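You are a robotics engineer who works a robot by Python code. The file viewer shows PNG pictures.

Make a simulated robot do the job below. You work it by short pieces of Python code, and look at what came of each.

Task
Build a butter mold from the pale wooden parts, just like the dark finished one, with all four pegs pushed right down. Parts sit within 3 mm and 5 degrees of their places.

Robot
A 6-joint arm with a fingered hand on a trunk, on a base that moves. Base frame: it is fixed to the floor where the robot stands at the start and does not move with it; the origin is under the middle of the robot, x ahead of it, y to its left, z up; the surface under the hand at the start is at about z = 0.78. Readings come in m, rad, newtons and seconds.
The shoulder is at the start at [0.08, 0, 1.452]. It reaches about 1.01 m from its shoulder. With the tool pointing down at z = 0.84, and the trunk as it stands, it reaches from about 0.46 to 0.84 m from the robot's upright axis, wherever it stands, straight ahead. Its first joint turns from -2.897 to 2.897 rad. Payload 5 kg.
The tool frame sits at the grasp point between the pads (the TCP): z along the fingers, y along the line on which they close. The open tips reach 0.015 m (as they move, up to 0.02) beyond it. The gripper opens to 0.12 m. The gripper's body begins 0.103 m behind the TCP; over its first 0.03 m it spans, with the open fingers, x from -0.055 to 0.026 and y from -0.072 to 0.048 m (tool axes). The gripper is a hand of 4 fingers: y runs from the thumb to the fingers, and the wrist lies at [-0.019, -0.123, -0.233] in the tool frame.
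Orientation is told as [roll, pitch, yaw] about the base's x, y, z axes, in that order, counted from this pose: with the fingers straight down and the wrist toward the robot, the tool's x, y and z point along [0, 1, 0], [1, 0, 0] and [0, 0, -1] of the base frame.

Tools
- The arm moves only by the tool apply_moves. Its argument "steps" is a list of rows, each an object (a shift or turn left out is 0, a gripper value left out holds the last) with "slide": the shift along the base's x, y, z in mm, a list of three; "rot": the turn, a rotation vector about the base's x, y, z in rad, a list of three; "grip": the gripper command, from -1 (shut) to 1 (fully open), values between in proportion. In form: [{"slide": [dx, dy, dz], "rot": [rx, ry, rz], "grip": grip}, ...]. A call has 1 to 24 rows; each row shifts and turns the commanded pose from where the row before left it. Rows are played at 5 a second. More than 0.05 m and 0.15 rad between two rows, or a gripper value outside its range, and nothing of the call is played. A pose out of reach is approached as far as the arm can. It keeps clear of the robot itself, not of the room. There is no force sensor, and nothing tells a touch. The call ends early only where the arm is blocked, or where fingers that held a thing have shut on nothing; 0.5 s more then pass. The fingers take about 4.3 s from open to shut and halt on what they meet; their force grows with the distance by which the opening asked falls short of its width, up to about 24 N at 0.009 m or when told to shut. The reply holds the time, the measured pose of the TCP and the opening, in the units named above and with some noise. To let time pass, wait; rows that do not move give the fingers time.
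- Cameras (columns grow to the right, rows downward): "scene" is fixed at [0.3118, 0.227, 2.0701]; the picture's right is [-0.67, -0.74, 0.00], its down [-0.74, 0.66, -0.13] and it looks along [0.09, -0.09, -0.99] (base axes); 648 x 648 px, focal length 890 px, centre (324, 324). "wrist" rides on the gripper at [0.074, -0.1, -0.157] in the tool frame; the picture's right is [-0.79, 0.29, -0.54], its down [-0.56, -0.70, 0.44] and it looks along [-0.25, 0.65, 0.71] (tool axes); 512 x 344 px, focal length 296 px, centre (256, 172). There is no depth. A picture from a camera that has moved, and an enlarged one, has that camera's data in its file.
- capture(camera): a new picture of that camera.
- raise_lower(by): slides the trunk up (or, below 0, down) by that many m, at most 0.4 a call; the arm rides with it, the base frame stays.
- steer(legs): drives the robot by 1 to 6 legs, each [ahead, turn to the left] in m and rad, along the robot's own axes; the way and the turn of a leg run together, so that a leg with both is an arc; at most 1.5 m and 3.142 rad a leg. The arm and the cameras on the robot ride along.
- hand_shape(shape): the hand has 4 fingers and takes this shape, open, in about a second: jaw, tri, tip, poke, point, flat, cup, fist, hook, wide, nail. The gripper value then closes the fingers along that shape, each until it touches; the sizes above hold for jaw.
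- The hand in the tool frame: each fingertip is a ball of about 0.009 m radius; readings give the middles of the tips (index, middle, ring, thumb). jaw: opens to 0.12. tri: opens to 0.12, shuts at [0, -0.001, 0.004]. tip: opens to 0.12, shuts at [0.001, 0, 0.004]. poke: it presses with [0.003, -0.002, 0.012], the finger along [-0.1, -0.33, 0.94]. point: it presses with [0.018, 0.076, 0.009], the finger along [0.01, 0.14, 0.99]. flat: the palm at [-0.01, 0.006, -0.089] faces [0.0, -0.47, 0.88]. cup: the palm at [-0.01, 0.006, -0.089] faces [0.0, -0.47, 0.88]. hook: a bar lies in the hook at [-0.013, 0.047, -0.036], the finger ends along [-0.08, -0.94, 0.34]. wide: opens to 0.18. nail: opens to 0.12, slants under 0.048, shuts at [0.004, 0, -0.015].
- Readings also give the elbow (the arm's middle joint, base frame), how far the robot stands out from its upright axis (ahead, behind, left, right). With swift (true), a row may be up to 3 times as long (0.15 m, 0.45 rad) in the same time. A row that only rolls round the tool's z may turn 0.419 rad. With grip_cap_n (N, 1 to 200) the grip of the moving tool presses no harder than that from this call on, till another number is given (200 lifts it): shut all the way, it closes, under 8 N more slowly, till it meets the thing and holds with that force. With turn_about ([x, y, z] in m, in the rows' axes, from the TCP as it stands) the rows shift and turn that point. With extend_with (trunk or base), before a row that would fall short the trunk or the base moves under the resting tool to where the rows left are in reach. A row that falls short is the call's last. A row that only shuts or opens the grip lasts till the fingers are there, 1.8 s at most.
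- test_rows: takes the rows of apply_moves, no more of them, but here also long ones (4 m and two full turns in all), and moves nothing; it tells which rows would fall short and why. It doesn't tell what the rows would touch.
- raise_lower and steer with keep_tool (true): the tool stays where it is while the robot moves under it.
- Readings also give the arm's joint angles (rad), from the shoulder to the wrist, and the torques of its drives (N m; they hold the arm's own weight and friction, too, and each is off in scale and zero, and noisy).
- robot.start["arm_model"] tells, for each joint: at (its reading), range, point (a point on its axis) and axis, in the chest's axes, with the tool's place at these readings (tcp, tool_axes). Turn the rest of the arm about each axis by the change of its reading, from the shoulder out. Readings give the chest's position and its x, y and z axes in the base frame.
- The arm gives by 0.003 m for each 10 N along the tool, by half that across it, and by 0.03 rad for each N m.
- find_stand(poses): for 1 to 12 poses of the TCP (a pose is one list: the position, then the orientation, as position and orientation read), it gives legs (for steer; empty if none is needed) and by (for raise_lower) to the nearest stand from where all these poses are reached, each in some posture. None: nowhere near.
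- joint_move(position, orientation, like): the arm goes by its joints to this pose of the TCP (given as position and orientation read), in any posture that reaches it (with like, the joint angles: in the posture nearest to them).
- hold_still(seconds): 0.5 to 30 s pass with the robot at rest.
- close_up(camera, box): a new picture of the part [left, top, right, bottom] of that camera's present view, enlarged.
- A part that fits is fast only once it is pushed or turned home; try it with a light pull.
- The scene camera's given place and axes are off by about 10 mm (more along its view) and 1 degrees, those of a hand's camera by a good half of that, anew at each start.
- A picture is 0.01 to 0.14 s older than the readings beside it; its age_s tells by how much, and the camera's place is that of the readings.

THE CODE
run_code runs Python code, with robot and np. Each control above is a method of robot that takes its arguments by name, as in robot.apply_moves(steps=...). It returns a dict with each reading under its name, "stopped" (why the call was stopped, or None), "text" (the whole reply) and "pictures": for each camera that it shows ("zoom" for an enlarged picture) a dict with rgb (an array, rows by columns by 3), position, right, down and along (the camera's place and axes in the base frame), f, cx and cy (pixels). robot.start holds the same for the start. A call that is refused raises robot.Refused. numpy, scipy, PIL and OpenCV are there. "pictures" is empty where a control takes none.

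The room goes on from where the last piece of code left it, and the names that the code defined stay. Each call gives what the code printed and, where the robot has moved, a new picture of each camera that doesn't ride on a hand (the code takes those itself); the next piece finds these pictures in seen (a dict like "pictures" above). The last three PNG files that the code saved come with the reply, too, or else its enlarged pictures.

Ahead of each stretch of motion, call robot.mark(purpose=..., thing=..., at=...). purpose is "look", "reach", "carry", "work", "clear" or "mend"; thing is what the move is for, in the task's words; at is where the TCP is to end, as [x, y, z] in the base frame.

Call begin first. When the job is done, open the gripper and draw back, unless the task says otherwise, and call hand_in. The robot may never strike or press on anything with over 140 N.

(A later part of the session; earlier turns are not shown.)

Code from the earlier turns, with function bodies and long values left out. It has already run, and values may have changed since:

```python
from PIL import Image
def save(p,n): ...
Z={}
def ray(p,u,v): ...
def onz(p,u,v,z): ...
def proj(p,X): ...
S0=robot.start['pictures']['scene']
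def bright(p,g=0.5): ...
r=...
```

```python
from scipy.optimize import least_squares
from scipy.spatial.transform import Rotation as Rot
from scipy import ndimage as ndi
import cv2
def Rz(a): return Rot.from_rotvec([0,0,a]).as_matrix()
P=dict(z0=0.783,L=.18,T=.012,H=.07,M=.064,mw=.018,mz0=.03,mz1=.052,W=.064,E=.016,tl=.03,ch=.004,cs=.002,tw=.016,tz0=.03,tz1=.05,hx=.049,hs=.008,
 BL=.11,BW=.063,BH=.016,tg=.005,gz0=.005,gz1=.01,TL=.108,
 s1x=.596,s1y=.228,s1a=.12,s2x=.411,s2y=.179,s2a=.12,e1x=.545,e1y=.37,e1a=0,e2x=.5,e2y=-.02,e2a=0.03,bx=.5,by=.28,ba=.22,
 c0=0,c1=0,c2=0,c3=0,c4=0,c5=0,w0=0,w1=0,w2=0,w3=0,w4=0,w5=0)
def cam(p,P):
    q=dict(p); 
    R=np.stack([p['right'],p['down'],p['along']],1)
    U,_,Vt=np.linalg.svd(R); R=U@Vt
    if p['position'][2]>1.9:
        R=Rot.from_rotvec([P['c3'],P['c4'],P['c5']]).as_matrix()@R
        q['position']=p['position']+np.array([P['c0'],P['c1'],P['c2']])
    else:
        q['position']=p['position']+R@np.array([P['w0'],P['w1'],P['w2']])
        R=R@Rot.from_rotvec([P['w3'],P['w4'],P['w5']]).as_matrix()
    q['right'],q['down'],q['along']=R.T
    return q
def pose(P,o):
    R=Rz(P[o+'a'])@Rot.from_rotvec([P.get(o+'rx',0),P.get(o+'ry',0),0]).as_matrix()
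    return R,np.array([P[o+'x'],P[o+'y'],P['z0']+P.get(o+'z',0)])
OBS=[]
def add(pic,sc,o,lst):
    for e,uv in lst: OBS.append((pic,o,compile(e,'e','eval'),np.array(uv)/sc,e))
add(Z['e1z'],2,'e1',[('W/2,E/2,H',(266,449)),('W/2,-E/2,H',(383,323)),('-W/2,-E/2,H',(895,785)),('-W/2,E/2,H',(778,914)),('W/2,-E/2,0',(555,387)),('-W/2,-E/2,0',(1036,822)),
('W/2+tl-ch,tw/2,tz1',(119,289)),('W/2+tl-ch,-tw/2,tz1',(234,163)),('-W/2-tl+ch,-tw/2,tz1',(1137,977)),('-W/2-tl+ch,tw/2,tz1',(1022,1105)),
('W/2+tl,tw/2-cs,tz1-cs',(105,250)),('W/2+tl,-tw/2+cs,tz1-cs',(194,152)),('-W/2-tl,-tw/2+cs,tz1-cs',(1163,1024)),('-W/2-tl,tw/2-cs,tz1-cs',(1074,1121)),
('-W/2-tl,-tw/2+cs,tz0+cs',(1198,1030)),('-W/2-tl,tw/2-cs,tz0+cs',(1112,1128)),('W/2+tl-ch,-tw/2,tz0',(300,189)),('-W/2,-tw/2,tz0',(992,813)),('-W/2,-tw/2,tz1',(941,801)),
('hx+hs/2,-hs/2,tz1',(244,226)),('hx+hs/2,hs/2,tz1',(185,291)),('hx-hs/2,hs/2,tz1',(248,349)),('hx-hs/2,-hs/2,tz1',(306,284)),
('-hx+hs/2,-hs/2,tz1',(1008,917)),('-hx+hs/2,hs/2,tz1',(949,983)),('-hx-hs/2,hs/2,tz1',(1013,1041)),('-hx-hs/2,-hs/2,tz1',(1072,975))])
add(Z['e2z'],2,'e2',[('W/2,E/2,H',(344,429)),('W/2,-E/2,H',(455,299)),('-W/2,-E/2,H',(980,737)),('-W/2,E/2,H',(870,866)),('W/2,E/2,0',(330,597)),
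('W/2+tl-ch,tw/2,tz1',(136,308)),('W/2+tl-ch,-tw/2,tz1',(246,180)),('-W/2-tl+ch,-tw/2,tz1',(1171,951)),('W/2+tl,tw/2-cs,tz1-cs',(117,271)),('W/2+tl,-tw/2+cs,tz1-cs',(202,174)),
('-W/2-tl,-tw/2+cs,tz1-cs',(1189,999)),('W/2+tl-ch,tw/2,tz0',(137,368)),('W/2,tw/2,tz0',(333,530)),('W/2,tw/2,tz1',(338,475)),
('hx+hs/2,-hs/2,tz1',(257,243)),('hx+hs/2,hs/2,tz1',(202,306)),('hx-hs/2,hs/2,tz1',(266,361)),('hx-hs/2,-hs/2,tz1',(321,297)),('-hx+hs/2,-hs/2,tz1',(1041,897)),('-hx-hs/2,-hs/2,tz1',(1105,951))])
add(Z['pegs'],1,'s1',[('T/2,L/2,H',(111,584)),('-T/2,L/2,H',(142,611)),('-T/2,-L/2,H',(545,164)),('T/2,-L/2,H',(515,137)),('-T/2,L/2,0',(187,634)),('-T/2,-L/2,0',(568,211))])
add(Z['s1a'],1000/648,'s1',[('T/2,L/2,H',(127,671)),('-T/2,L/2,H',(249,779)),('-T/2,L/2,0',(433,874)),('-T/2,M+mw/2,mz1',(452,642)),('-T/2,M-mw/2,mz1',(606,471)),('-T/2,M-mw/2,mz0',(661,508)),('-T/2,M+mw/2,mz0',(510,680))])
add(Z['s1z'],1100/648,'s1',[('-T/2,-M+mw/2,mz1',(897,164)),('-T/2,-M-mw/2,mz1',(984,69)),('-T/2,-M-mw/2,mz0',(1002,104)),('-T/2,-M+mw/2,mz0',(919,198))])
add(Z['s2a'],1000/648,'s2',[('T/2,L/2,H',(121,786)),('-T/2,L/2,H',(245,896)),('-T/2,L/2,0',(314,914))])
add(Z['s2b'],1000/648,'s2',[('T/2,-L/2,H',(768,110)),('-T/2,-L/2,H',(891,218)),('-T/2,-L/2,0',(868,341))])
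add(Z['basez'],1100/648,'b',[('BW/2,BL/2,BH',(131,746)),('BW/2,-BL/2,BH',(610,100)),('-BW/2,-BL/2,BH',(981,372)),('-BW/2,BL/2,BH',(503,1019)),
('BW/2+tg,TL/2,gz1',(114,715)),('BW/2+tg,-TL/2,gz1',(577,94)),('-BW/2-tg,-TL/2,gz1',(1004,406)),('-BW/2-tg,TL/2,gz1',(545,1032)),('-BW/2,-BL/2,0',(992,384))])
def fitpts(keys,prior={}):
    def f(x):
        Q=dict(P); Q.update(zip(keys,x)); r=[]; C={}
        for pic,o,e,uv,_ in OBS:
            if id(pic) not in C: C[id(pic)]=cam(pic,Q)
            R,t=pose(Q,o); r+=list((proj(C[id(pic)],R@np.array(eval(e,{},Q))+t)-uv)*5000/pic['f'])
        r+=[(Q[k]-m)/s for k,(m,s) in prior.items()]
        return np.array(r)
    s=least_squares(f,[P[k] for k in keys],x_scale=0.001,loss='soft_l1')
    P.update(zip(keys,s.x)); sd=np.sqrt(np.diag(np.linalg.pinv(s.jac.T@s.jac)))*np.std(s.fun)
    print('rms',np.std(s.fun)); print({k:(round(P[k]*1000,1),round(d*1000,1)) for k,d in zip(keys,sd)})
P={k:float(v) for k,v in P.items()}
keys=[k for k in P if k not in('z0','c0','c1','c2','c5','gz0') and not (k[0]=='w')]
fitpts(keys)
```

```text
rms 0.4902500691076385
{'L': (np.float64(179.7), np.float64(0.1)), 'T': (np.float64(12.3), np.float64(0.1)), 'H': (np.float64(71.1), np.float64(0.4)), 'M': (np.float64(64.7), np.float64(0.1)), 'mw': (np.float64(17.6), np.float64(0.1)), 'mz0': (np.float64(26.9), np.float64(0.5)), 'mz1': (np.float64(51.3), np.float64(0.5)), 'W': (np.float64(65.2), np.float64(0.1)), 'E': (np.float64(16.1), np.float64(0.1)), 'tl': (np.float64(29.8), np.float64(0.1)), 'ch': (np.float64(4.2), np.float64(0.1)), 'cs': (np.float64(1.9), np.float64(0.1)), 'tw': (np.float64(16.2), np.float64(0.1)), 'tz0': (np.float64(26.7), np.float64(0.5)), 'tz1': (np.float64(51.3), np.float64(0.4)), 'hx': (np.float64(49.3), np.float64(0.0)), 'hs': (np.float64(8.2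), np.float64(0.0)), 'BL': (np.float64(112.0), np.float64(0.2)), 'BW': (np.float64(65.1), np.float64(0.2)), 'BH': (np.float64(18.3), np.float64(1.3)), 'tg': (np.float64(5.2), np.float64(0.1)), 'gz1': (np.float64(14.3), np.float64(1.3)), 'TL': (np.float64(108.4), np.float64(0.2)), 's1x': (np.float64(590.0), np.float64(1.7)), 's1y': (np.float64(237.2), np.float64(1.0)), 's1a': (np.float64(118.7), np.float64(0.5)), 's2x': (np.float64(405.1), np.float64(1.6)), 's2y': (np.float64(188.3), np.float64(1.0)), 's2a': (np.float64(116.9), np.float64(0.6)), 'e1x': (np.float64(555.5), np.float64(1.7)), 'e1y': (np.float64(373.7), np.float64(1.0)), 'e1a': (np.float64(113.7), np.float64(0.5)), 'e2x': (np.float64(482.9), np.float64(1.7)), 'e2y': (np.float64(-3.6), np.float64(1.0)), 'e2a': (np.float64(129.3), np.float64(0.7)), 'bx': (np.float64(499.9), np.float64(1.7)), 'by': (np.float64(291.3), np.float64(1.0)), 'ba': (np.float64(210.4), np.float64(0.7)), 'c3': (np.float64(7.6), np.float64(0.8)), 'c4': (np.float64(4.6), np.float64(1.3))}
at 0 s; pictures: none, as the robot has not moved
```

```python
AM=robot.start['arm_model']
q0=np.array(AM['at']); JR=np.array(AM['range']); JP=np.array(AM['point']); JA=np.array(AM['axis'])
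T0=np.array(AM['tool_axes']).T; TCP0=np.array(AM['tcp'])
RD=np.array([[0,1,0],[1,0,0],[0,0,-1.]]).T
def o2R(o): return Rot.from_euler('xyz',o).as_matrix()@RD
def R2o(R): return Rot.from_matrix(R@RD.T).as_euler('xyz')
IDX=[0,1,3,4,5,6]
def fk(q,ch=(0.0011,0.0009,1.4527)):
    R=np.eye(3); t=np.zeros(3); pts=[]
    for i in IDX:
        pts.append(R@JP[i]+t+ch)
        Ri=Rot.from_rotvec(JA[i]/np.linalg.norm(JA[i])*(q[i]-q0[i])).as_matrix()
        t=t+R@(JP[i]-Ri@JP[i]); R=R@Ri
    return R@TCP0+t+ch,R@T0,np.array(pts)
def ik(p,R,qi,ch=(0.0011,0.0009,1.4527),lim=True):
    def f(x):
        q=np.zeros(7); q[IDX]=x; a,b,_=fk(q,ch)
        return np.r_[a-p,0.3*Rot.from_matrix(b@R.T).as_rotvec()]
    x0=np.array(qi)[IDX]
    if lim: s=least_squares(f,np.clip(x0,JR[IDX,0]+1e-3,JR[IDX,1]-1e-3),bounds=(JR[IDX,0],JR[IDX,1]),max_nfev=40)
    else: s=least_squares(f,x0,max_nfev=40)
    q=np.zeros(7); q[IDX]=s.x
    return q,np.linalg.norm(s.fun)
for name,p in [('s1',(0.59,0.237,0.84)),('e1',(0.555,0.374,0.84)),('e2',(0.483,0,0.84)),('s2',(0.405,0.188,0.84))]:
  for cz in (1.4527,):
    print(name,cz)
    for sg in (1,-1):
        q=q0
        for y in range(0,181,30):
            q,e=ik(np.array(p),o2R([0,0,np.radians(sg*y+7)]),q,(0,0,cz),lim=False)
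            print('  ',sg*y+7,q[IDX].round(2),round(e,4), 'OK' if e<1e-4 and np.all(q>=JR[:,0]) and np.all(q<=JR[:,1]) else '')
print(robot.find_stand(poses=[[0.59,0.237,0.84,0,0,0.12],[0.55,0.30,0.84,0,0,0.21-np.pi]])['text'])
```

```text
s1 1.4527
   7 [-0.48  0.15  1.59 -0.23 -1.13  0.39] 0.0 OK
   37 [-0.34  0.17  1.56  0.21 -1.11 -0.34] 0.0 OK
   67 [-0.24  0.29  1.4   0.52 -1.3  -0.97] 0.0 OK
   97 [-0.21  0.46  1.13  0.64 -1.53 -1.49] 0.0 OK
   127 [-0.25  0.69  0.73  0.59 -1.68 -1.98] 0.0 OK
   157 [-0.32  0.96  0.21  0.41 -1.65 -2.49] 0.0104 
   187 [-0.41  0.97  0.21  0.17 -1.75 -2.88] 0.0247 
   7 [-0.48  0.15  1.59 -0.23 -1.13  0.39] 0.0 OK
   -23 [-0.6   0.23  1.48 -0.55 -1.36  1.02] 0.0 OK
   -53 [-0.66  0.39  1.25 -0.65 -1.63  1.54] 0.0 OK
   -83 [-0.64  0.59  0.91 -0.57 -1.82  2.04] 0.0 OK
   -113 [-0.59  0.95  0.21 -0.34 -1.71  2.61] 0.0001 OK
   -143 [-0.5   0.97  0.21 -0.09 -1.77  3.  ] 0.021 
   -173 [-0.41  0.97  0.21  0.17 -1.75  3.4 ] 0.0247 
e1 1.4527
   7 [-0.76  0.28  1.41 -0.4  -1.17  0.7 ] 0.0 OK
   37 [-0.63  0.25  1.44  0.01 -1.05 -0.02] 0.0 OK
   67 [-0.52  0.33  1.33  0.41 -1.15 -0.72] 0.0 OK
   97 [-0.46  0.5   1.06  0.62 -1.36 -1.3 ] 0.0 OK
   127 [-0.47  0.77  0.57  0.64 -1.49 -1.85] 0.0 OK
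   157 [-0.52  0.97  0.21  0.5  -1.54 -2.32] 0.0263 
   187 [-0.6   0.99  0.21  0.28 -1.67 -2.7 ] 0.0483 
   7 [-0.76  0.28  1.41 -0.4  -1.17  0.7 ] 0.0 OK
   -23 [-0.85  0.41  1.22 -0.62 -1.42  1.28] 0.0 OK
   -53 [-0.87  0.61  0.87 -0.63 -1.64  1.81] 0.0 OK
   -83 [-0.84  0.95  0.21 -0.47 -1.6   2.38] 0.0092 
   -113 [-0.77  0.98  0.21 -0.24 -1.7   2.77] 0.0389 
   -143 [-0.69  0.99  0.21  0.03 -1.73  3.17] 0.0528 
   -173 [-0.6   0.99  0.21  0.28 -1.67  3.58] 0.0483 
e2 1.4527
   7 [ 0.12 -0.23  1.99  0.16 -1.13 -0.26] 0.0 OK
   37 [ 0.28 -0.12  1.89  0.51 -1.37 -0.92] 0.0 OK
   67 [ 0.31  0.03  1.73  0.65 -1.67 -1.39] 0.0 OK
   97 [ 0.27  0.18  1.54  0.64 -1.93 -1.79] 0.0 OK
   127 [ 0.17  0.3   1.37  0.5  -2.12 -2.22] 0.0 
   157 [ 0.06  0.37  1.27  0.26 -2.24 -2.7 ] 0.0 
   187 [-0.07  0.37  1.28 -0.05 -2.29 -3.22] 0.0 
   7 [ 0.12 -0.23  1.99  0.16 -1.13 -0.26] 0.0 OK
   -23 [-0.11 -0.24  1.99 -0.32 -1.19  0.54] 0.0 OK
   -53 [-0.27 -0.13  1.9  -0.6  -1.51  1.15] 0.0 OK
   -83 [-0.31  0.02  1.74 -0.66 -1.84  1.61] 0.0 OK
   -113 [-0.27  0.17  1.55 -0.57 -2.09  2.05] 0.0 
   -143 [-0.18  0.3   1.38 -0.35 -2.24  2.54] 0.0 
   -173 [-0.07  0.37  1.28 -0.05 -2.29  3.07] 0.0 
s2 1.4527
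   7 [-0.64 -0.3   2.05 -0.33 -1.18  0.56] 0.0 OK
   37 [-0.39 -0.3   2.04  0.17 -1.12 -0.28] 0.0 OK
   67 [-0.22 -0.19  1.95  0.52 -1.38 -0.95] 0.0 OK
   97 [-0.19 -0.03  1.8   0.65 -1.69 -1.4 ] 0.0 OK
   127 [-0.24  0.12  1.63  0.64 -1.95 -1.8 ] 0.0 OK
   157 [-0.34  0.23  1.47  0.51 -2.15 -2.21] 0.0 
   187 [-0.46  0.29  1.39  0.27 -2.28 -2.69] 0.0 
   7 [-0.64 -0.3   2.05 -0.33 -1.18  0.56] 0.0 OK
   -23 [-0.82 -0.2   1.96 -0.6  -1.52  1.18] 0.0 OK
   -53 [-0.86 -0.04  1.81 -0.66 -1.86  1.62] 0.0 OK
   -83 [-0.81  0.11  1.64 -0.57 -2.11  2.05] 0.0 
   -113 [-0.72  0.23  1.48 -0.35 -2.27  2.54] 0.0 
   -143 [-0.59  0.29  1.39 -0.04 -2.33  3.07] 0.0 
   -173 [-0.46  0.29  1.39  0.27 -2.28  3.6 ] 0.0 
legs: [[0.375, 0.0]]
by: 0.1
at 0 s; pictures: scene
```

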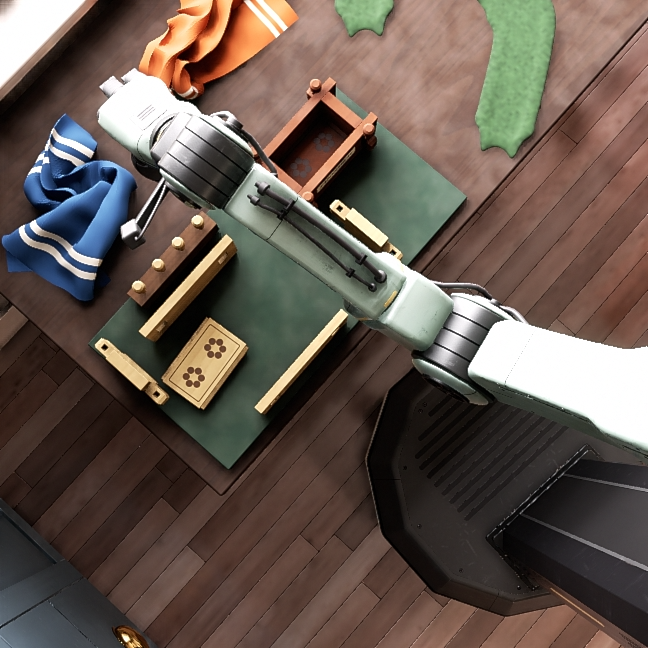

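```python
def Rt(yaw,phi=0,th=0): return o2R([0,0,yaw])@Rot.from_rotvec([0,phi,0]).as_matrix()@Rot.from_rotvec([th,0,0]).as_matrix()
qi=np.array([-0.41,0.8,0,0.6,0.17,-1.9,-2.88])
for phi in (-30,-20,-10,0,10,20,30):
  for cz in (1.4527,1.42,1.39,1.36,1.33):
    out=[]
    for z in (0.835,0.93):
        q,e=ik(np.array([0.59,0.237,z]),Rt(np.pi+0.119,np.radians(phi)),qi,(0,0,cz),lim=False)
        out.append(f"{q[IDX].round(2)} {e:.4f} {'OK' if e<1e-4 and np.all(q>=JR[:,0]) and np.all(q<=JR[:,1]) else '  '}")
    print(phi,cz,*out)
```

```text
-30 1.4527 [-0.23  0.92  0.21  0.49 -1.74 -3.27] 0.0192    [-0.23  0.83  0.67  0.57 -2.09 -3.07] 0.0000   
-30 1.42 [-0.23  0.96  0.21  0.5  -1.8  -3.25] 0.0067    [-0.23  0.81  0.81  0.61 -2.19 -3.  ] 0.0000   
-30 1.39 [-0.23  0.89  0.45  0.53 -1.96 -3.16] 0.0000    [-0.23  0.8   0.9   0.65 -2.26 -2.93] 0.0000   
-30 1.36 [-0.23  0.83  0.66  0.56 -2.09 -3.08] 0.0000    [-0.23  0.81  0.97  0.69 -2.33 -2.86] 0.0000   
-30 1.33 [-0.23  0.81  0.79  0.6  -2.18 -3.01] 0.0000    [-0.23  0.82  1.04  0.74 -2.38 -2.79] 0.0000   
-20 1.4527 [-0.29  0.94  0.21  0.39 -1.73 -3.14] 0.0173    [-0.29  0.84  0.68  0.45 -2.11 -2.97] 0.0000   
-20 1.42 [-0.29  0.98  0.21  0.39 -1.79 -3.12] 0.0052    [-0.29  0.83  0.81  0.48 -2.21 -2.91] 0.0000   
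-20 1.39 [-0.29  0.89  0.48  0.41 -1.97 -3.04] 0.0000    [-0.29  0.83  0.9   0.51 -2.28 -2.86] 0.0000   
-20 1.36 [-0.29  0.84  0.67  0.44 -2.1  -2.98] 0.0000    [-0.29  0.83  0.97  0.55 -2.35 -2.81] 0.0000   
-20 1.33 [-0.29  0.83  0.79  0.47 -2.19 -2.92] 0.0000    [-0.29  0.85  1.03  0.59 -2.41 -2.75] 0.0000   
-10 1.4527 [-0.35  0.96  0.21  0.28 -1.73 -3.01] 0.0197    [-0.35  0.88  0.63  0.32 -2.1  -2.89] 0.0000   
-10 1.42 [-0.35  0.99  0.21  0.28 -1.79 -2.99] 0.0080    [-0.35  0.86  0.76  0.34 -2.21 -2.85] 0.0000   
-10 1.39 [-0.35  0.95  0.38  0.29 -1.93 -2.95] 0.0000 OK [-0.35  0.86  0.85  0.37 -2.29 -2.81] 0.0000   
-10 1.36 [-0.35  0.88  0.61  0.32 -2.09 -2.9 ] 0.0000    [-0.35  0.87  0.93  0.4  -2.37 -2.77] 0.0000   
-10 1.33 [-0.35  0.86  0.74  0.34 -2.19 -2.85] 0.0000    [-0.35  0.88  0.98  0.43 -2.43 -2.72] 0.0000   
0 1.4527 [-0.41  0.96  0.21  0.17 -1.74 -2.88] 0.0265    [-0.41  0.95  0.48  0.19 -2.05 -2.82] 0.0000   
0 1.42 [-0.41  1.    0.21  0.18 -1.8  -2.87] 0.0148    [-0.41  0.91  0.66  0.21 -2.19 -2.79] 0.0000   
0 1.39 [-0.41  1.04  0.21  0.18 -1.86 -2.86] 0.0049    [-0.41  0.9   0.77  0.23 -2.28 -2.76] 0.0000   
0 1.36 [-0.41  0.96  0.46  0.19 -2.04 -2.82] 0.0000    [-0.41  0.91  0.85  0.25 -2.36 -2.73] 0.0000   
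0 1.33 [-0.41  0.92  0.64  0.21 -2.17 -2.79] 0.0000    [-0.41  0.92  0.91  0.27 -2.44 -2.71] 0.0000   
10 1.4527 [-0.46  0.96  0.21  0.07 -1.75 -2.76] 0.0371    [-0.46  1.07  0.21  0.08 -1.93 -2.74] 0.0057   
10 1.42 [-0.46  1.    0.21  0.07 -1.82 -2.75] 0.0255    [-0.46  1.01  0.43  0.08 -2.11 -2.72] 0.0000   
10 1.39 [-0.46  1.04  0.21  0.07 -1.87 -2.74] 0.0156    [-0.46  0.97  0.61  0.09 -2.24 -2.71] 0.0000   
10 1.36 [-0.46  1.07  0.21  0.08 -1.93 -2.74] 0.0064    [-0.46  0.96  0.71  0.1  -2.34 -2.7 ] 0.0000   
10 1.33 [-0.46  1.03  0.38  0.08 -2.07 -2.73] 0.0000    [-0.46  0.97  0.79  0.11 -2.42 -2.68] 0.0000   
20 1.4527 [-0.51  0.96  0.21 -0.02 -1.78 -2.65] 0.0513    [-0.51  1.07  0.21 -0.03 -1.96 -2.64] 0.0194   
20 1.42 [-0.51  1.    0.21 -0.03 -1.84 -2.64] 0.0395    [-0.51  1.11  0.21 -0.03 -2.01 -2.64] 0.0100   
20 1.39 [-0.51  1.03  0.21 -0.03 -1.9  -2.64] 0.0295    [-0.51  1.14  0.21 -0.02 -2.07 -2.63] 0.0021   
20 1.36 [-0.51  1.06  0.21 -0.03 -1.95 -2.64] 0.0201    [-0.51  1.06  0.47 -0.03 -2.25 -2.64] 0.0000   
20 1.33 [-0.51  1.1   0.21 -0.03 -2.01 -2.64] 0.0114    [-0.51  1.04  0.61 -0.03 -2.37 -2.64] 0.0000   
30 1.4527 [-0.56  0.95  0.21 -0.12 -1.81 -2.54] 0.0683    [-0.56  1.05  0.21 -0.12 -1.99 -2.55] 0.0357   
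30 1.42 [-0.56  0.99  0.21 -0.12 -1.87 -2.55] 0.0564    [-0.56  1.09  0.21 -0.12 -2.04 -2.55] 0.0260   
30 1.39 [-0.56  1.02  0.21 -0.12 -1.93 -2.55] 0.0461    [-0.56  1.13  0.21 -0.13 -2.1  -2.55] 0.0177   
30 1.36 [-0.56  1.05  0.21 -0.12 -1.98 -2.55] 0.0364    [-0.56  1.16  0.21 -0.13 -2.15 -2.56] 0.0102   
30 1.33 [-0.56  1.09  0.21 -0.12 -2.03 -2.55] 0.0274    [-0.56  1.2   0.21 -0.13 -2.2  -2.56] 0.0034
at 0 s; pictures: none, as the robot has not moved
```

```python
def zoom(camn,box):
    return robot.close_up(camera=camn,box=[int(round(b)) for b in box])['pictures']['zoom']
def show(p,n,g=0.7,s=2):
    im=bright(p,g); im.resize((int(im.width*s),int(im.height*s)),Image.LANCZOS).save(n)
Z['w0pegs']=zoom('wrist',[0,236,160,344]); show(Z['w0pegs'],'a.png')
Z['w0tips']=zoom('wrist',[240,120,360,200]); show(Z['w0tips'],'b.png')
for k in ('w0pegs','w0tips'): print({a:b for a,b in Z[k].items() if a!='rgb'},Z[k]['rgb'].shape)
for i in range(5):
    r=robot.capture(camera='wrist'); p=r['pictures']['wrist']; print(p['position'],p['right'],p['along'])
print(r['text'])
Z['hand0']=zoom('scene',[85,55,265,255]); show(Z['hand0'],'c.png',1,1.5)
R=o2R(robot.start['orientation']); tp=np.array(robot.start['fingertips'])@R.T+robot.start['position']
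print(proj(Z['w0tips'],tp)*2, proj(Z['hand0'],tp)*1.5)
```

```text
{'position': array([0.593 , 0.2446, 1.1709]), 'right': array([ 0.2886, -0.7898,  0.5413]), 'down': array([-0.7   , -0.5598, -0.4435]), 'along': array([ 0.6532, -0.2508, -0.7143]), 'f': 942.9, 'cx': 815.4, 'cy': -203.9, 'age_s': 0.098} (344, 512, 3)
{'position': array([0.593 , 0.2446, 1.1709]), 'right': array([ 0.2886, -0.7898,  0.5413]), 'down': array([-0.7   , -0.5598, -0.4435]), 'along': array([ 0.6532, -0.2508, -0.7143]), 'f': 1263.0, 'cx': 68.3, 'cy': 223.2, 'age_s': 0.098} (344, 512, 3)
[0.593  0.2446 1.1709] [ 0.2886 -0.7898  0.5413] [ 0.6532 -0.2508 -0.7143]
[0.593  0.2446 1.1709] [ 0.2886 -0.7898  0.5413] [ 0.6532 -0.2508 -0.7143]
[0.593  0.2446 1.1709] [ 0.2886 -0.7898  0.5413] [ 0.6532 -0.2508 -0.7143]
[0.593  0.2446 1.1709] [ 0.2886 -0.7898  0.5413] [ 0.6532 -0.2508 -0.7143]
[0.593  0.2446 1.1709] [ 0.2886 -0.7898  0.5413] [ 0.6532 -0.2508 -0.7143]
taken
[[ 289.0636  336.8956]
 [ 453.6514  465.8108]
 [ 661.1937  559.8681]
 [-150.2169 1919.4767]] [[163.0021 403.588 ]
 [228.1808 348.3837]
 [287.8803 281.4423]
 [539.703  772.6953]]
at 0 s; pictures: a.png, b.png, c.png
```

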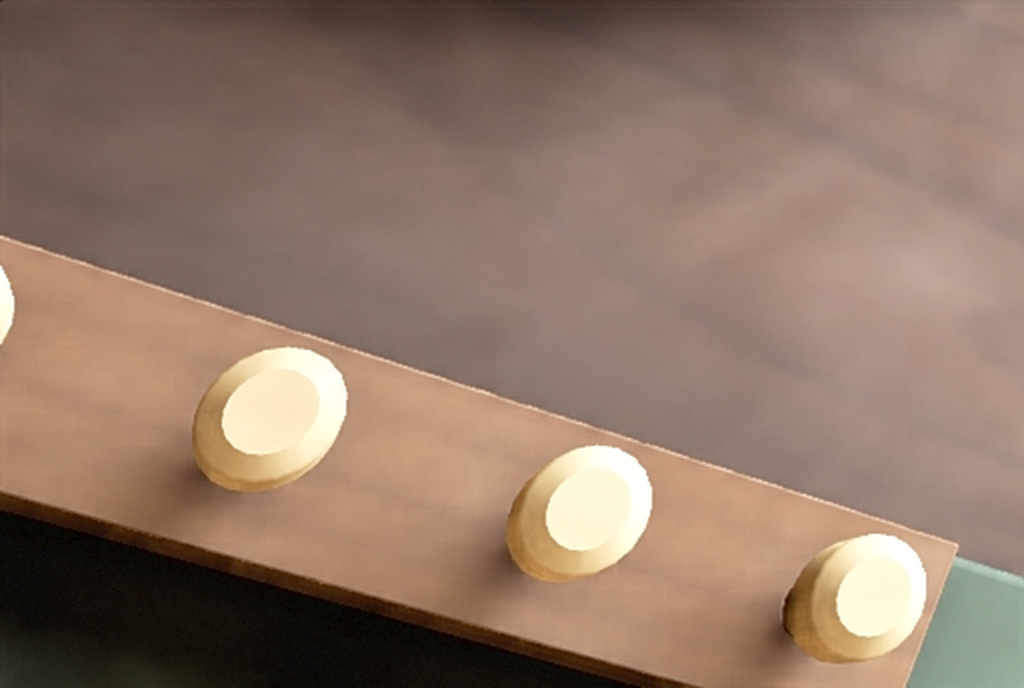

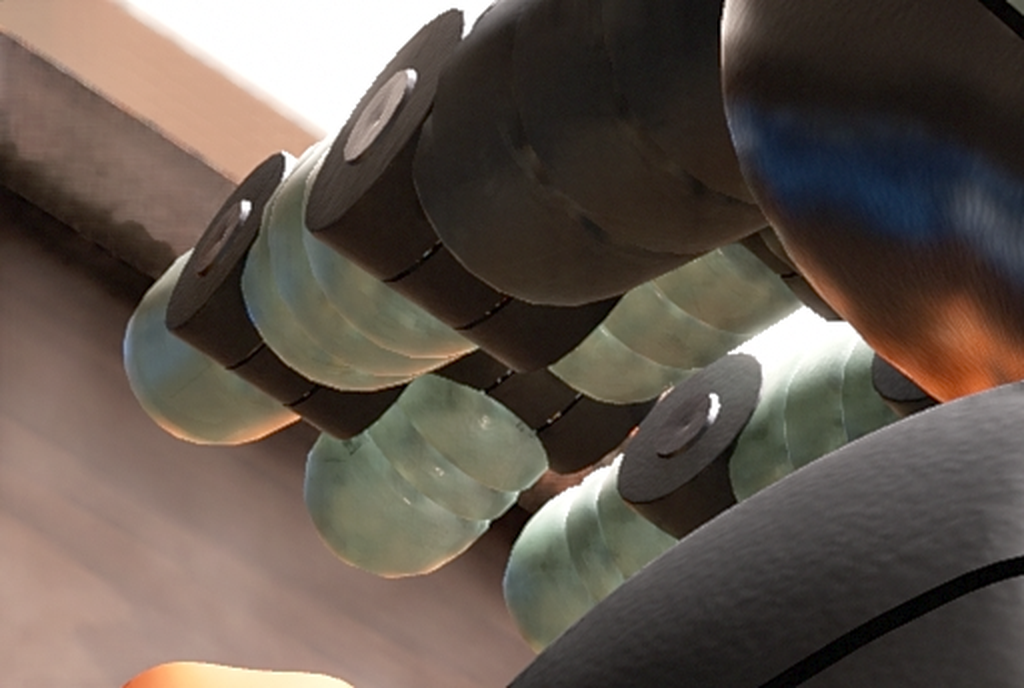

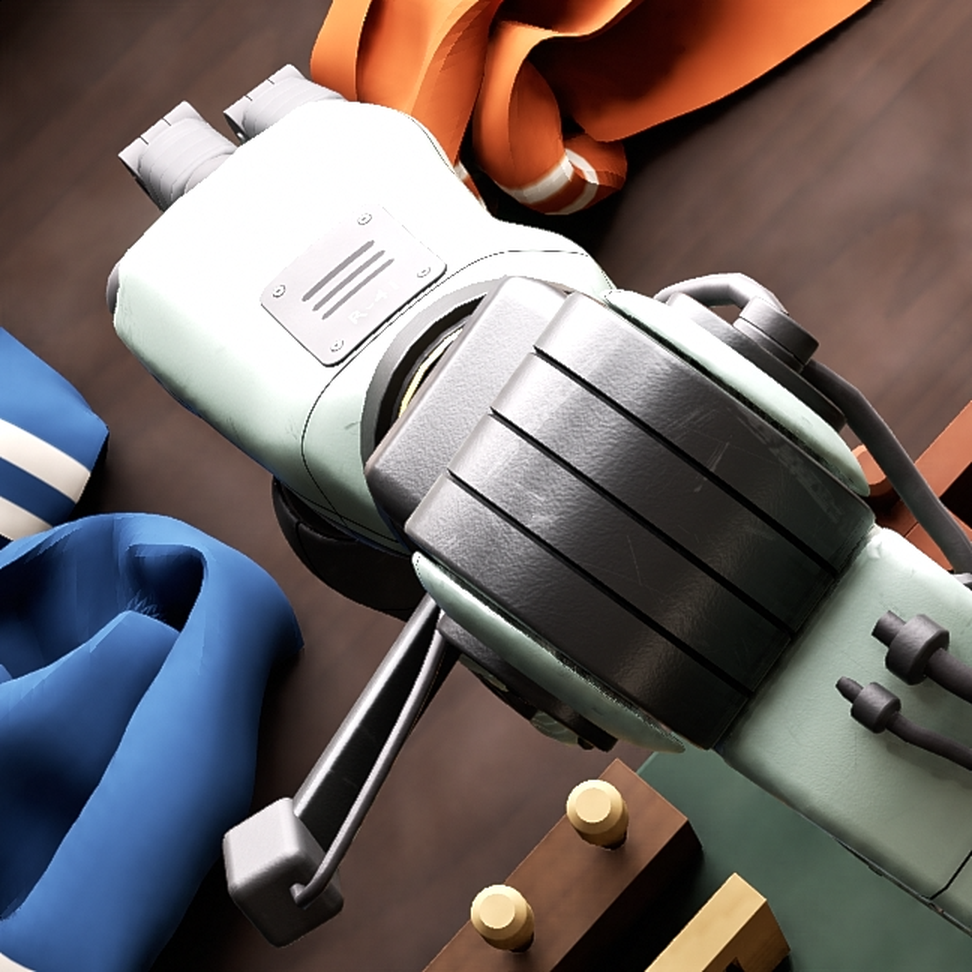

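```python
Z['plate0']=zoom('scene',[115,75,187,147])
LOG=[]
CMD=dict(p=np.array([0.6943,0.1699,1.0146]),R=o2R([0,0,0]),op=0.12)
def mkrows(wps,vmax=0.035,wmax=0.13,nmin=3,blend=0.02,ease=True):
    # wps: list of (p,R or yaw,opening or None); smooth path through them
    ps=[CMD['p']];Rs=[CMD['R']];os_=[CMD['op']]
    for p,R,o in wps:
        ps.append(np.array(p,float)); Rs.append(Rs[-1] if R is None else (o2R([0,0,R]) if np.isscalar(R) else R)); os_.append(os_[-1] if o is None else o)
    d=[max(np.linalg.norm(ps[i+1]-ps[i])/vmax,Rot.from_matrix(Rs[i+1]@Rs[i].T).magnitude()/wmax,abs(os_[i+1]-os_[i])/0.0075,1e-3) for i in range(len(wps))]
    c=np.r_[0,np.cumsum(d)]; n=max(nmin,int(np.ceil(c[-1]+(2 if ease else 0))))
    w=np.minimum(1,np.minimum(np.arange(n)+1,n-np.arange(n))/3.) if ease else np.ones(n)
    s=np.cumsum(w)/w.sum()*c[-1]
    def at(x):
        x=np.clip(x,0,c[-1]); i=min(np.searchsorted(c,x,side='right')-1,len(d)-1); f=(x-c[i])/d[i]
        return ps[i]+f*(ps[i+1]-ps[i]),Rot.from_rotvec(f*Rot.from_matrix(Rs[i+1]@Rs[i].T).as_rotvec()).as_matrix()@Rs[i],os_[i]+f*(os_[i+1]-os_[i])
    rows=[];pp,pR=ps[0],Rs[0];path=[]
    for x in s:
        p,R,o=at(x); h=min(blend/vmax,x,c[-1]-x)
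        if h>0: p=np.mean([at(x+k*h)[0] for k in np.linspace(-1,1,9)],0)
        rows.append(dict(slide=[float(v) for v in (p-pp)*1000],rot=[float(v) for v in Rot.from_matrix(R@pR.T).as_rotvec()],grip=float(np.clip(o/0.06-1,-1,1))))
        pp,pR=p,R; path.append((p,R,o))
    return rows,path
def rep(r):
    print('t',r['t'],'stopped',r['stopped'],'pos',r['position'],'ori',r['orientation'],'open',r['opening'],'| cmd',CMD['p'],R2o(CMD['R']))
def play(rows,path,**kw):
    global last
    for i in range(0,len(rows),24):
        r=robot.apply_moves(steps=rows[i:i+24],**kw); last=r
        CMD['p'],CMD['R'],CMD['op']=path[min(i+23,len(rows)-1)]
        LOG.append((dict(CMD),{k:v for k,v in r.items() if k!='pictures'})); rep(r)
        if r['stopped']: print(r['text']); raise RuntimeError('stopped')
    return r
def go(wps,cap=None,**kw):
    rows,path=mkrows(wps,**kw)
    return play(rows,path,**({} if cap is None else dict(grip_cap_n=cap)))
robot.mark(purpose='reach',thing='far long side of the mold',at=[0.59,0.237,0.835])
r=robot.hand_shape(shape='tri'); print(r['text'])
r=go([([0.59,0.238,0.95],0.119,0.04)])
print(r['text'])
W1=robot.capture(camera='wrist')['pictures']['wrist']; show(W1,'a.png',0.8)
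print({a:b for a,b in W1.items() if a!='rgb'}); show(Z['plate0'],'b.png',3,1.5)
```

```text
t: 0.9
position: [0.6942, 0.1699, 1.0147]
orientation: [0.0, 0.001, 0.0]
opening: 0.1184
shape: tri
fingertips: [[0.0107, 0.0676, 0.0039], [-0.0117, 0.069, 0.0056], [-0.0324, -0.0082, -0.0635], [-0.0002, -0.07, 0.0024]]
joint angles: [-0.297, 0.433, 0.0, 1.702, -0.178, -1.511, 0.251]
joint torques: [-0.64, 21.78, -0.01, 9.18, -0.48, 1.47, -0.01]
elbow: [0.2777, 0.0581, 1.1022]
trunk travel left (down, up): [-0.731, 0.109]
robot x, y, heading: [0.0017, -0.0018, -0.001]
stands out: [0.786, 0.296, 0.338, 0.338]
chest position: [0.0011, 0.0009, 1.4527]
chest axes: [[1.0, 0.0, 0.0], [0.0, 1.0, -0.0001], [0.0, 0.0001, 1.0]]
t 4.0 stopped None pos [0.5888, 0.2373, 0.9494] ori [0.001, -0.003, 0.119] open 0.0414 | cmd [0.59  0.238 0.95 ] [0.    0.    0.119]
t: 4.0
position: [0.5888, 0.2373, 0.9494]
orientation: [0.001, -0.003, 0.119]
opening: 0.0414
shape: tri
fingertips: [[0.0106, 0.0295, 0.0053], [-0.0117, 0.0286, 0.0037], [-0.0326, -0.0076, -0.0661], [0.0003, -0.0306, 0.0034]]
joint angles: [-0.482, 0.201, 0.0, 1.847, -0.218, -1.433, 0.326]
joint torques: [0.32, 17.25, 0.33, 9.17, -0.52, 1.33, 0.0]
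elbow: [0.1872, 0.0564, 1.061]
joints allow a turn about the tool's z of: [1.222, -2.094]
trunk travel left (down, up): [-0.731, 0.109]
robot x, y, heading: [0.0017, -0.0018, -0.001]
stands out: [0.666, 0.296, 0.338, 0.338]
chest position: [0.001, 0.0009, 1.4527]
chest axes: [[1.0, 0.0, 0.0], [0.0, 1.0, 0.0], [0.0, 0.0, 1.0]]
{'position': array([0.4802, 0.2994, 1.1067]), 'right': array([ 0.3768, -0.7516,  0.5414]), 'down': array([-0.6281, -0.6369, -0.447 ]), 'along': array([ 0.6808, -0.1716, -0.7121]), 'f': 296.0, 'cx': 256.0, 'cy': 172.0, 'age_s': 0.07}
at 4 s; pictures: scene, a.png, b.png
```

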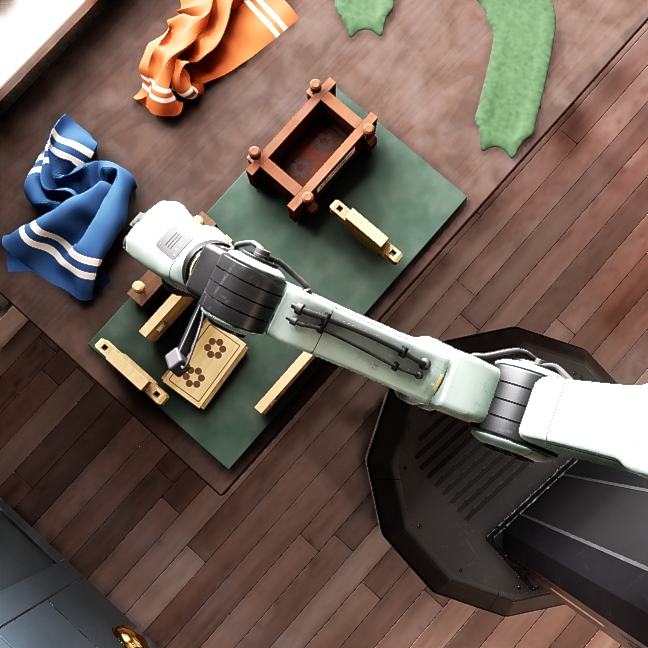

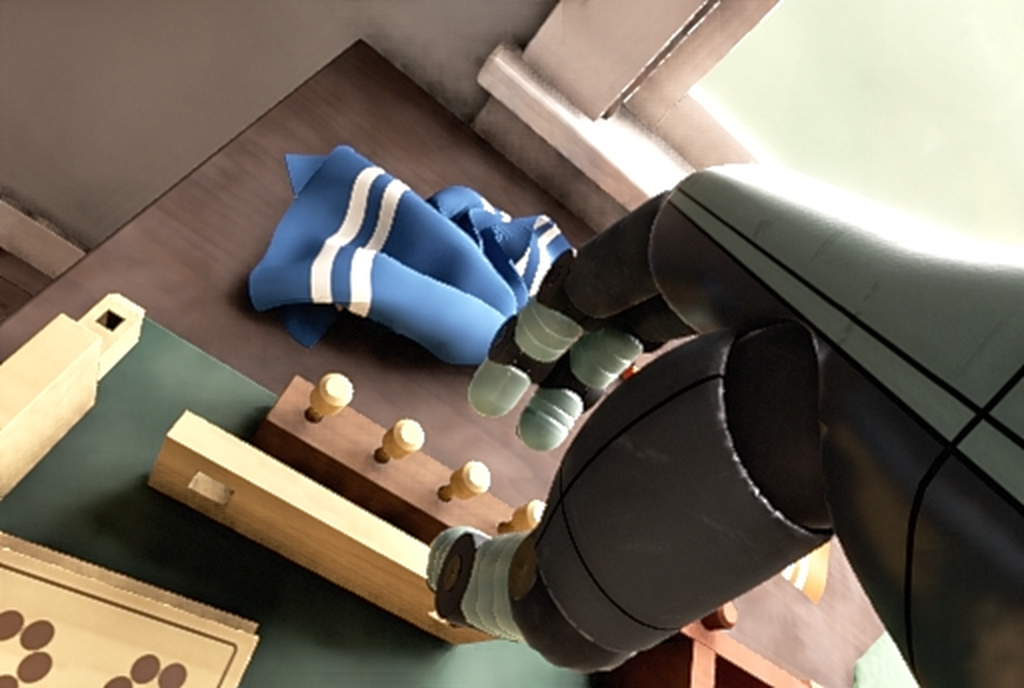

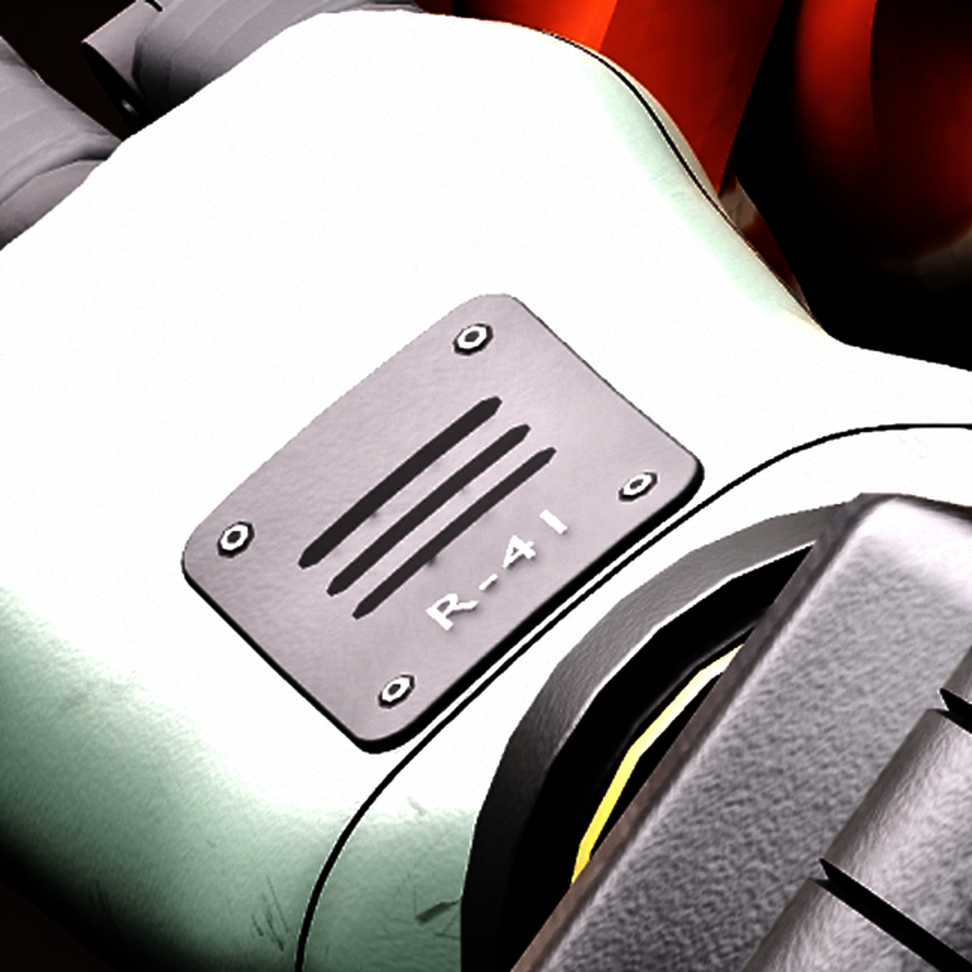

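```python
R1=last
Z['w1a']=zoom('wrist',[0,135,160,242]); show(Z['w1a'],'a.png',1,2.5)
Z['w1b']=zoom('wrist',[120,170,295,288]); show(Z['w1b'],'b.png',1,2.5)
Z['w1c']=zoom('wrist',[110,240,265,344]); show(Z['w1c'],'c.png',1,2.5)
Z['plate1']=zoom('scene',[138,207,210,279])
Z['dark1']=zoom('scene',[235,125,343,233])
Z['e2b']=zoom('scene',[315,180,415,280])
```

```text
at 4 s; pictures: a.png, b.png, c.png
```

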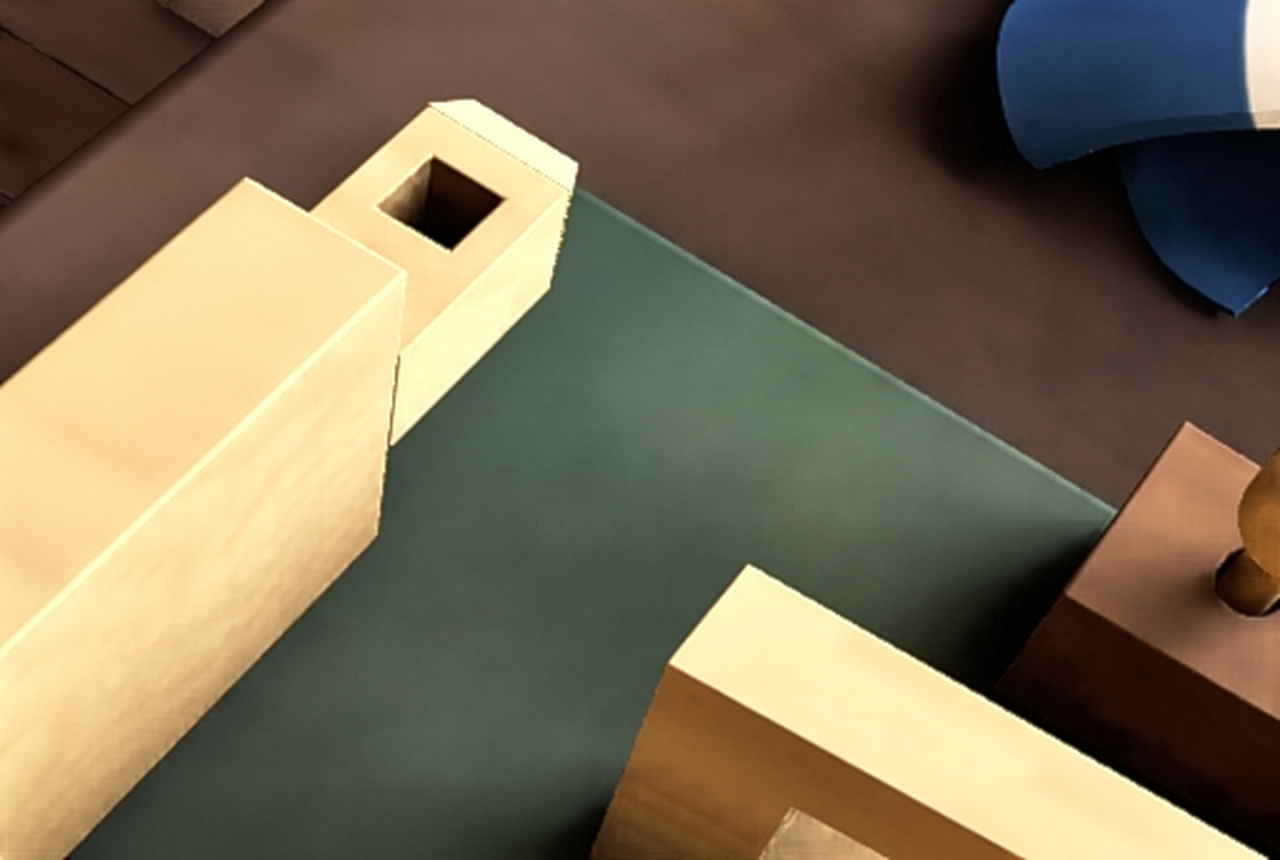

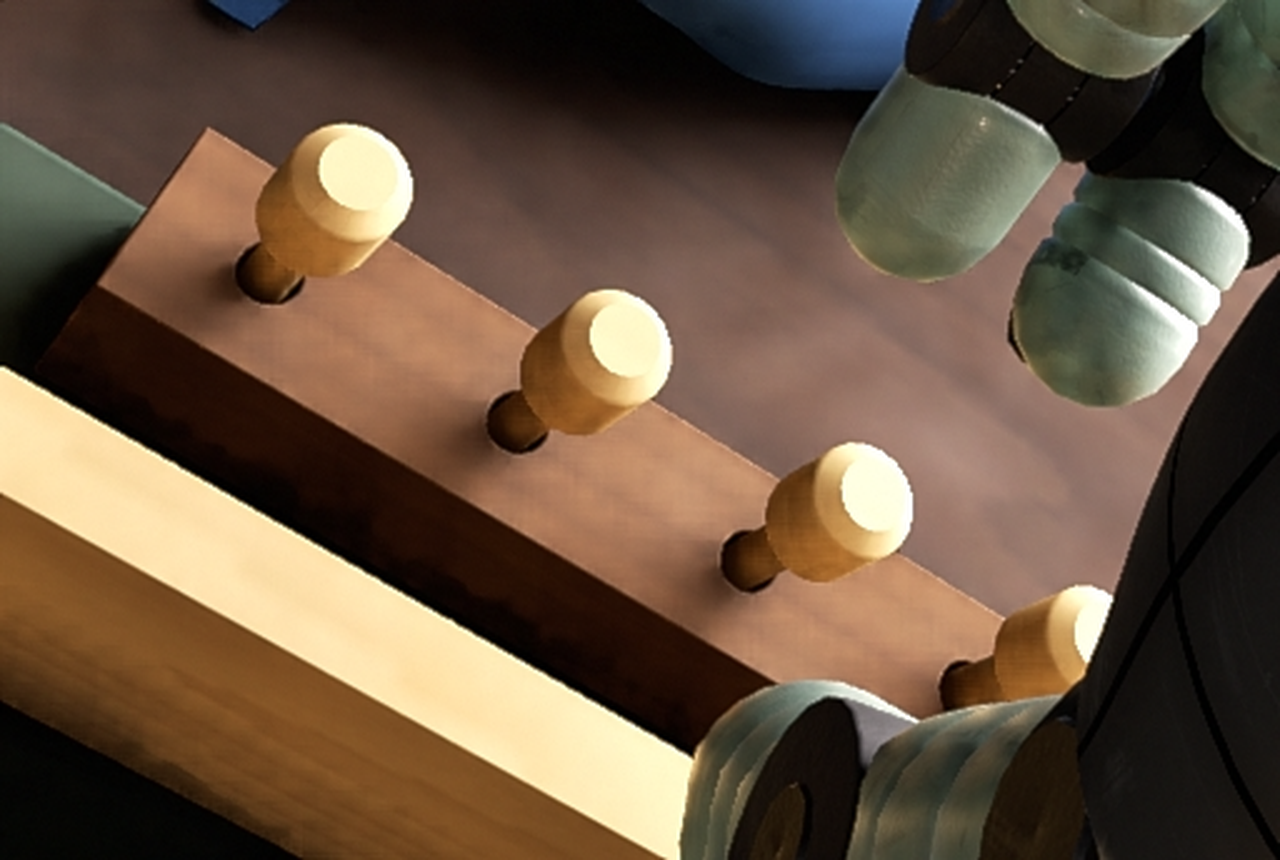

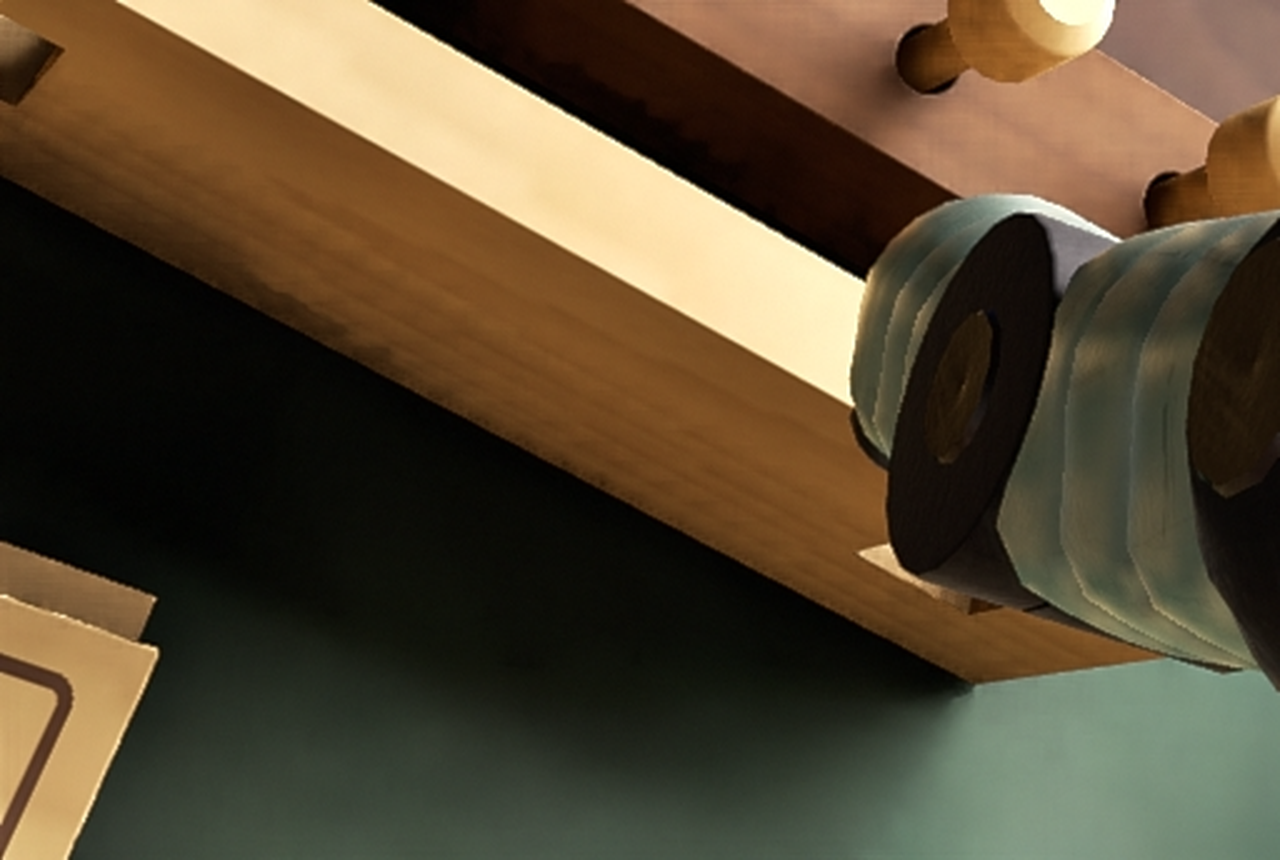

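```python
show(Z['plate1'],'a.png',3,1.5); show(Z['dark1'],'b.png',0.5,2); show(Z['e2b'],'c.png',0.8,1.5)
```

```text
at 4 s; pictures: a.png, b.png, c.png
```

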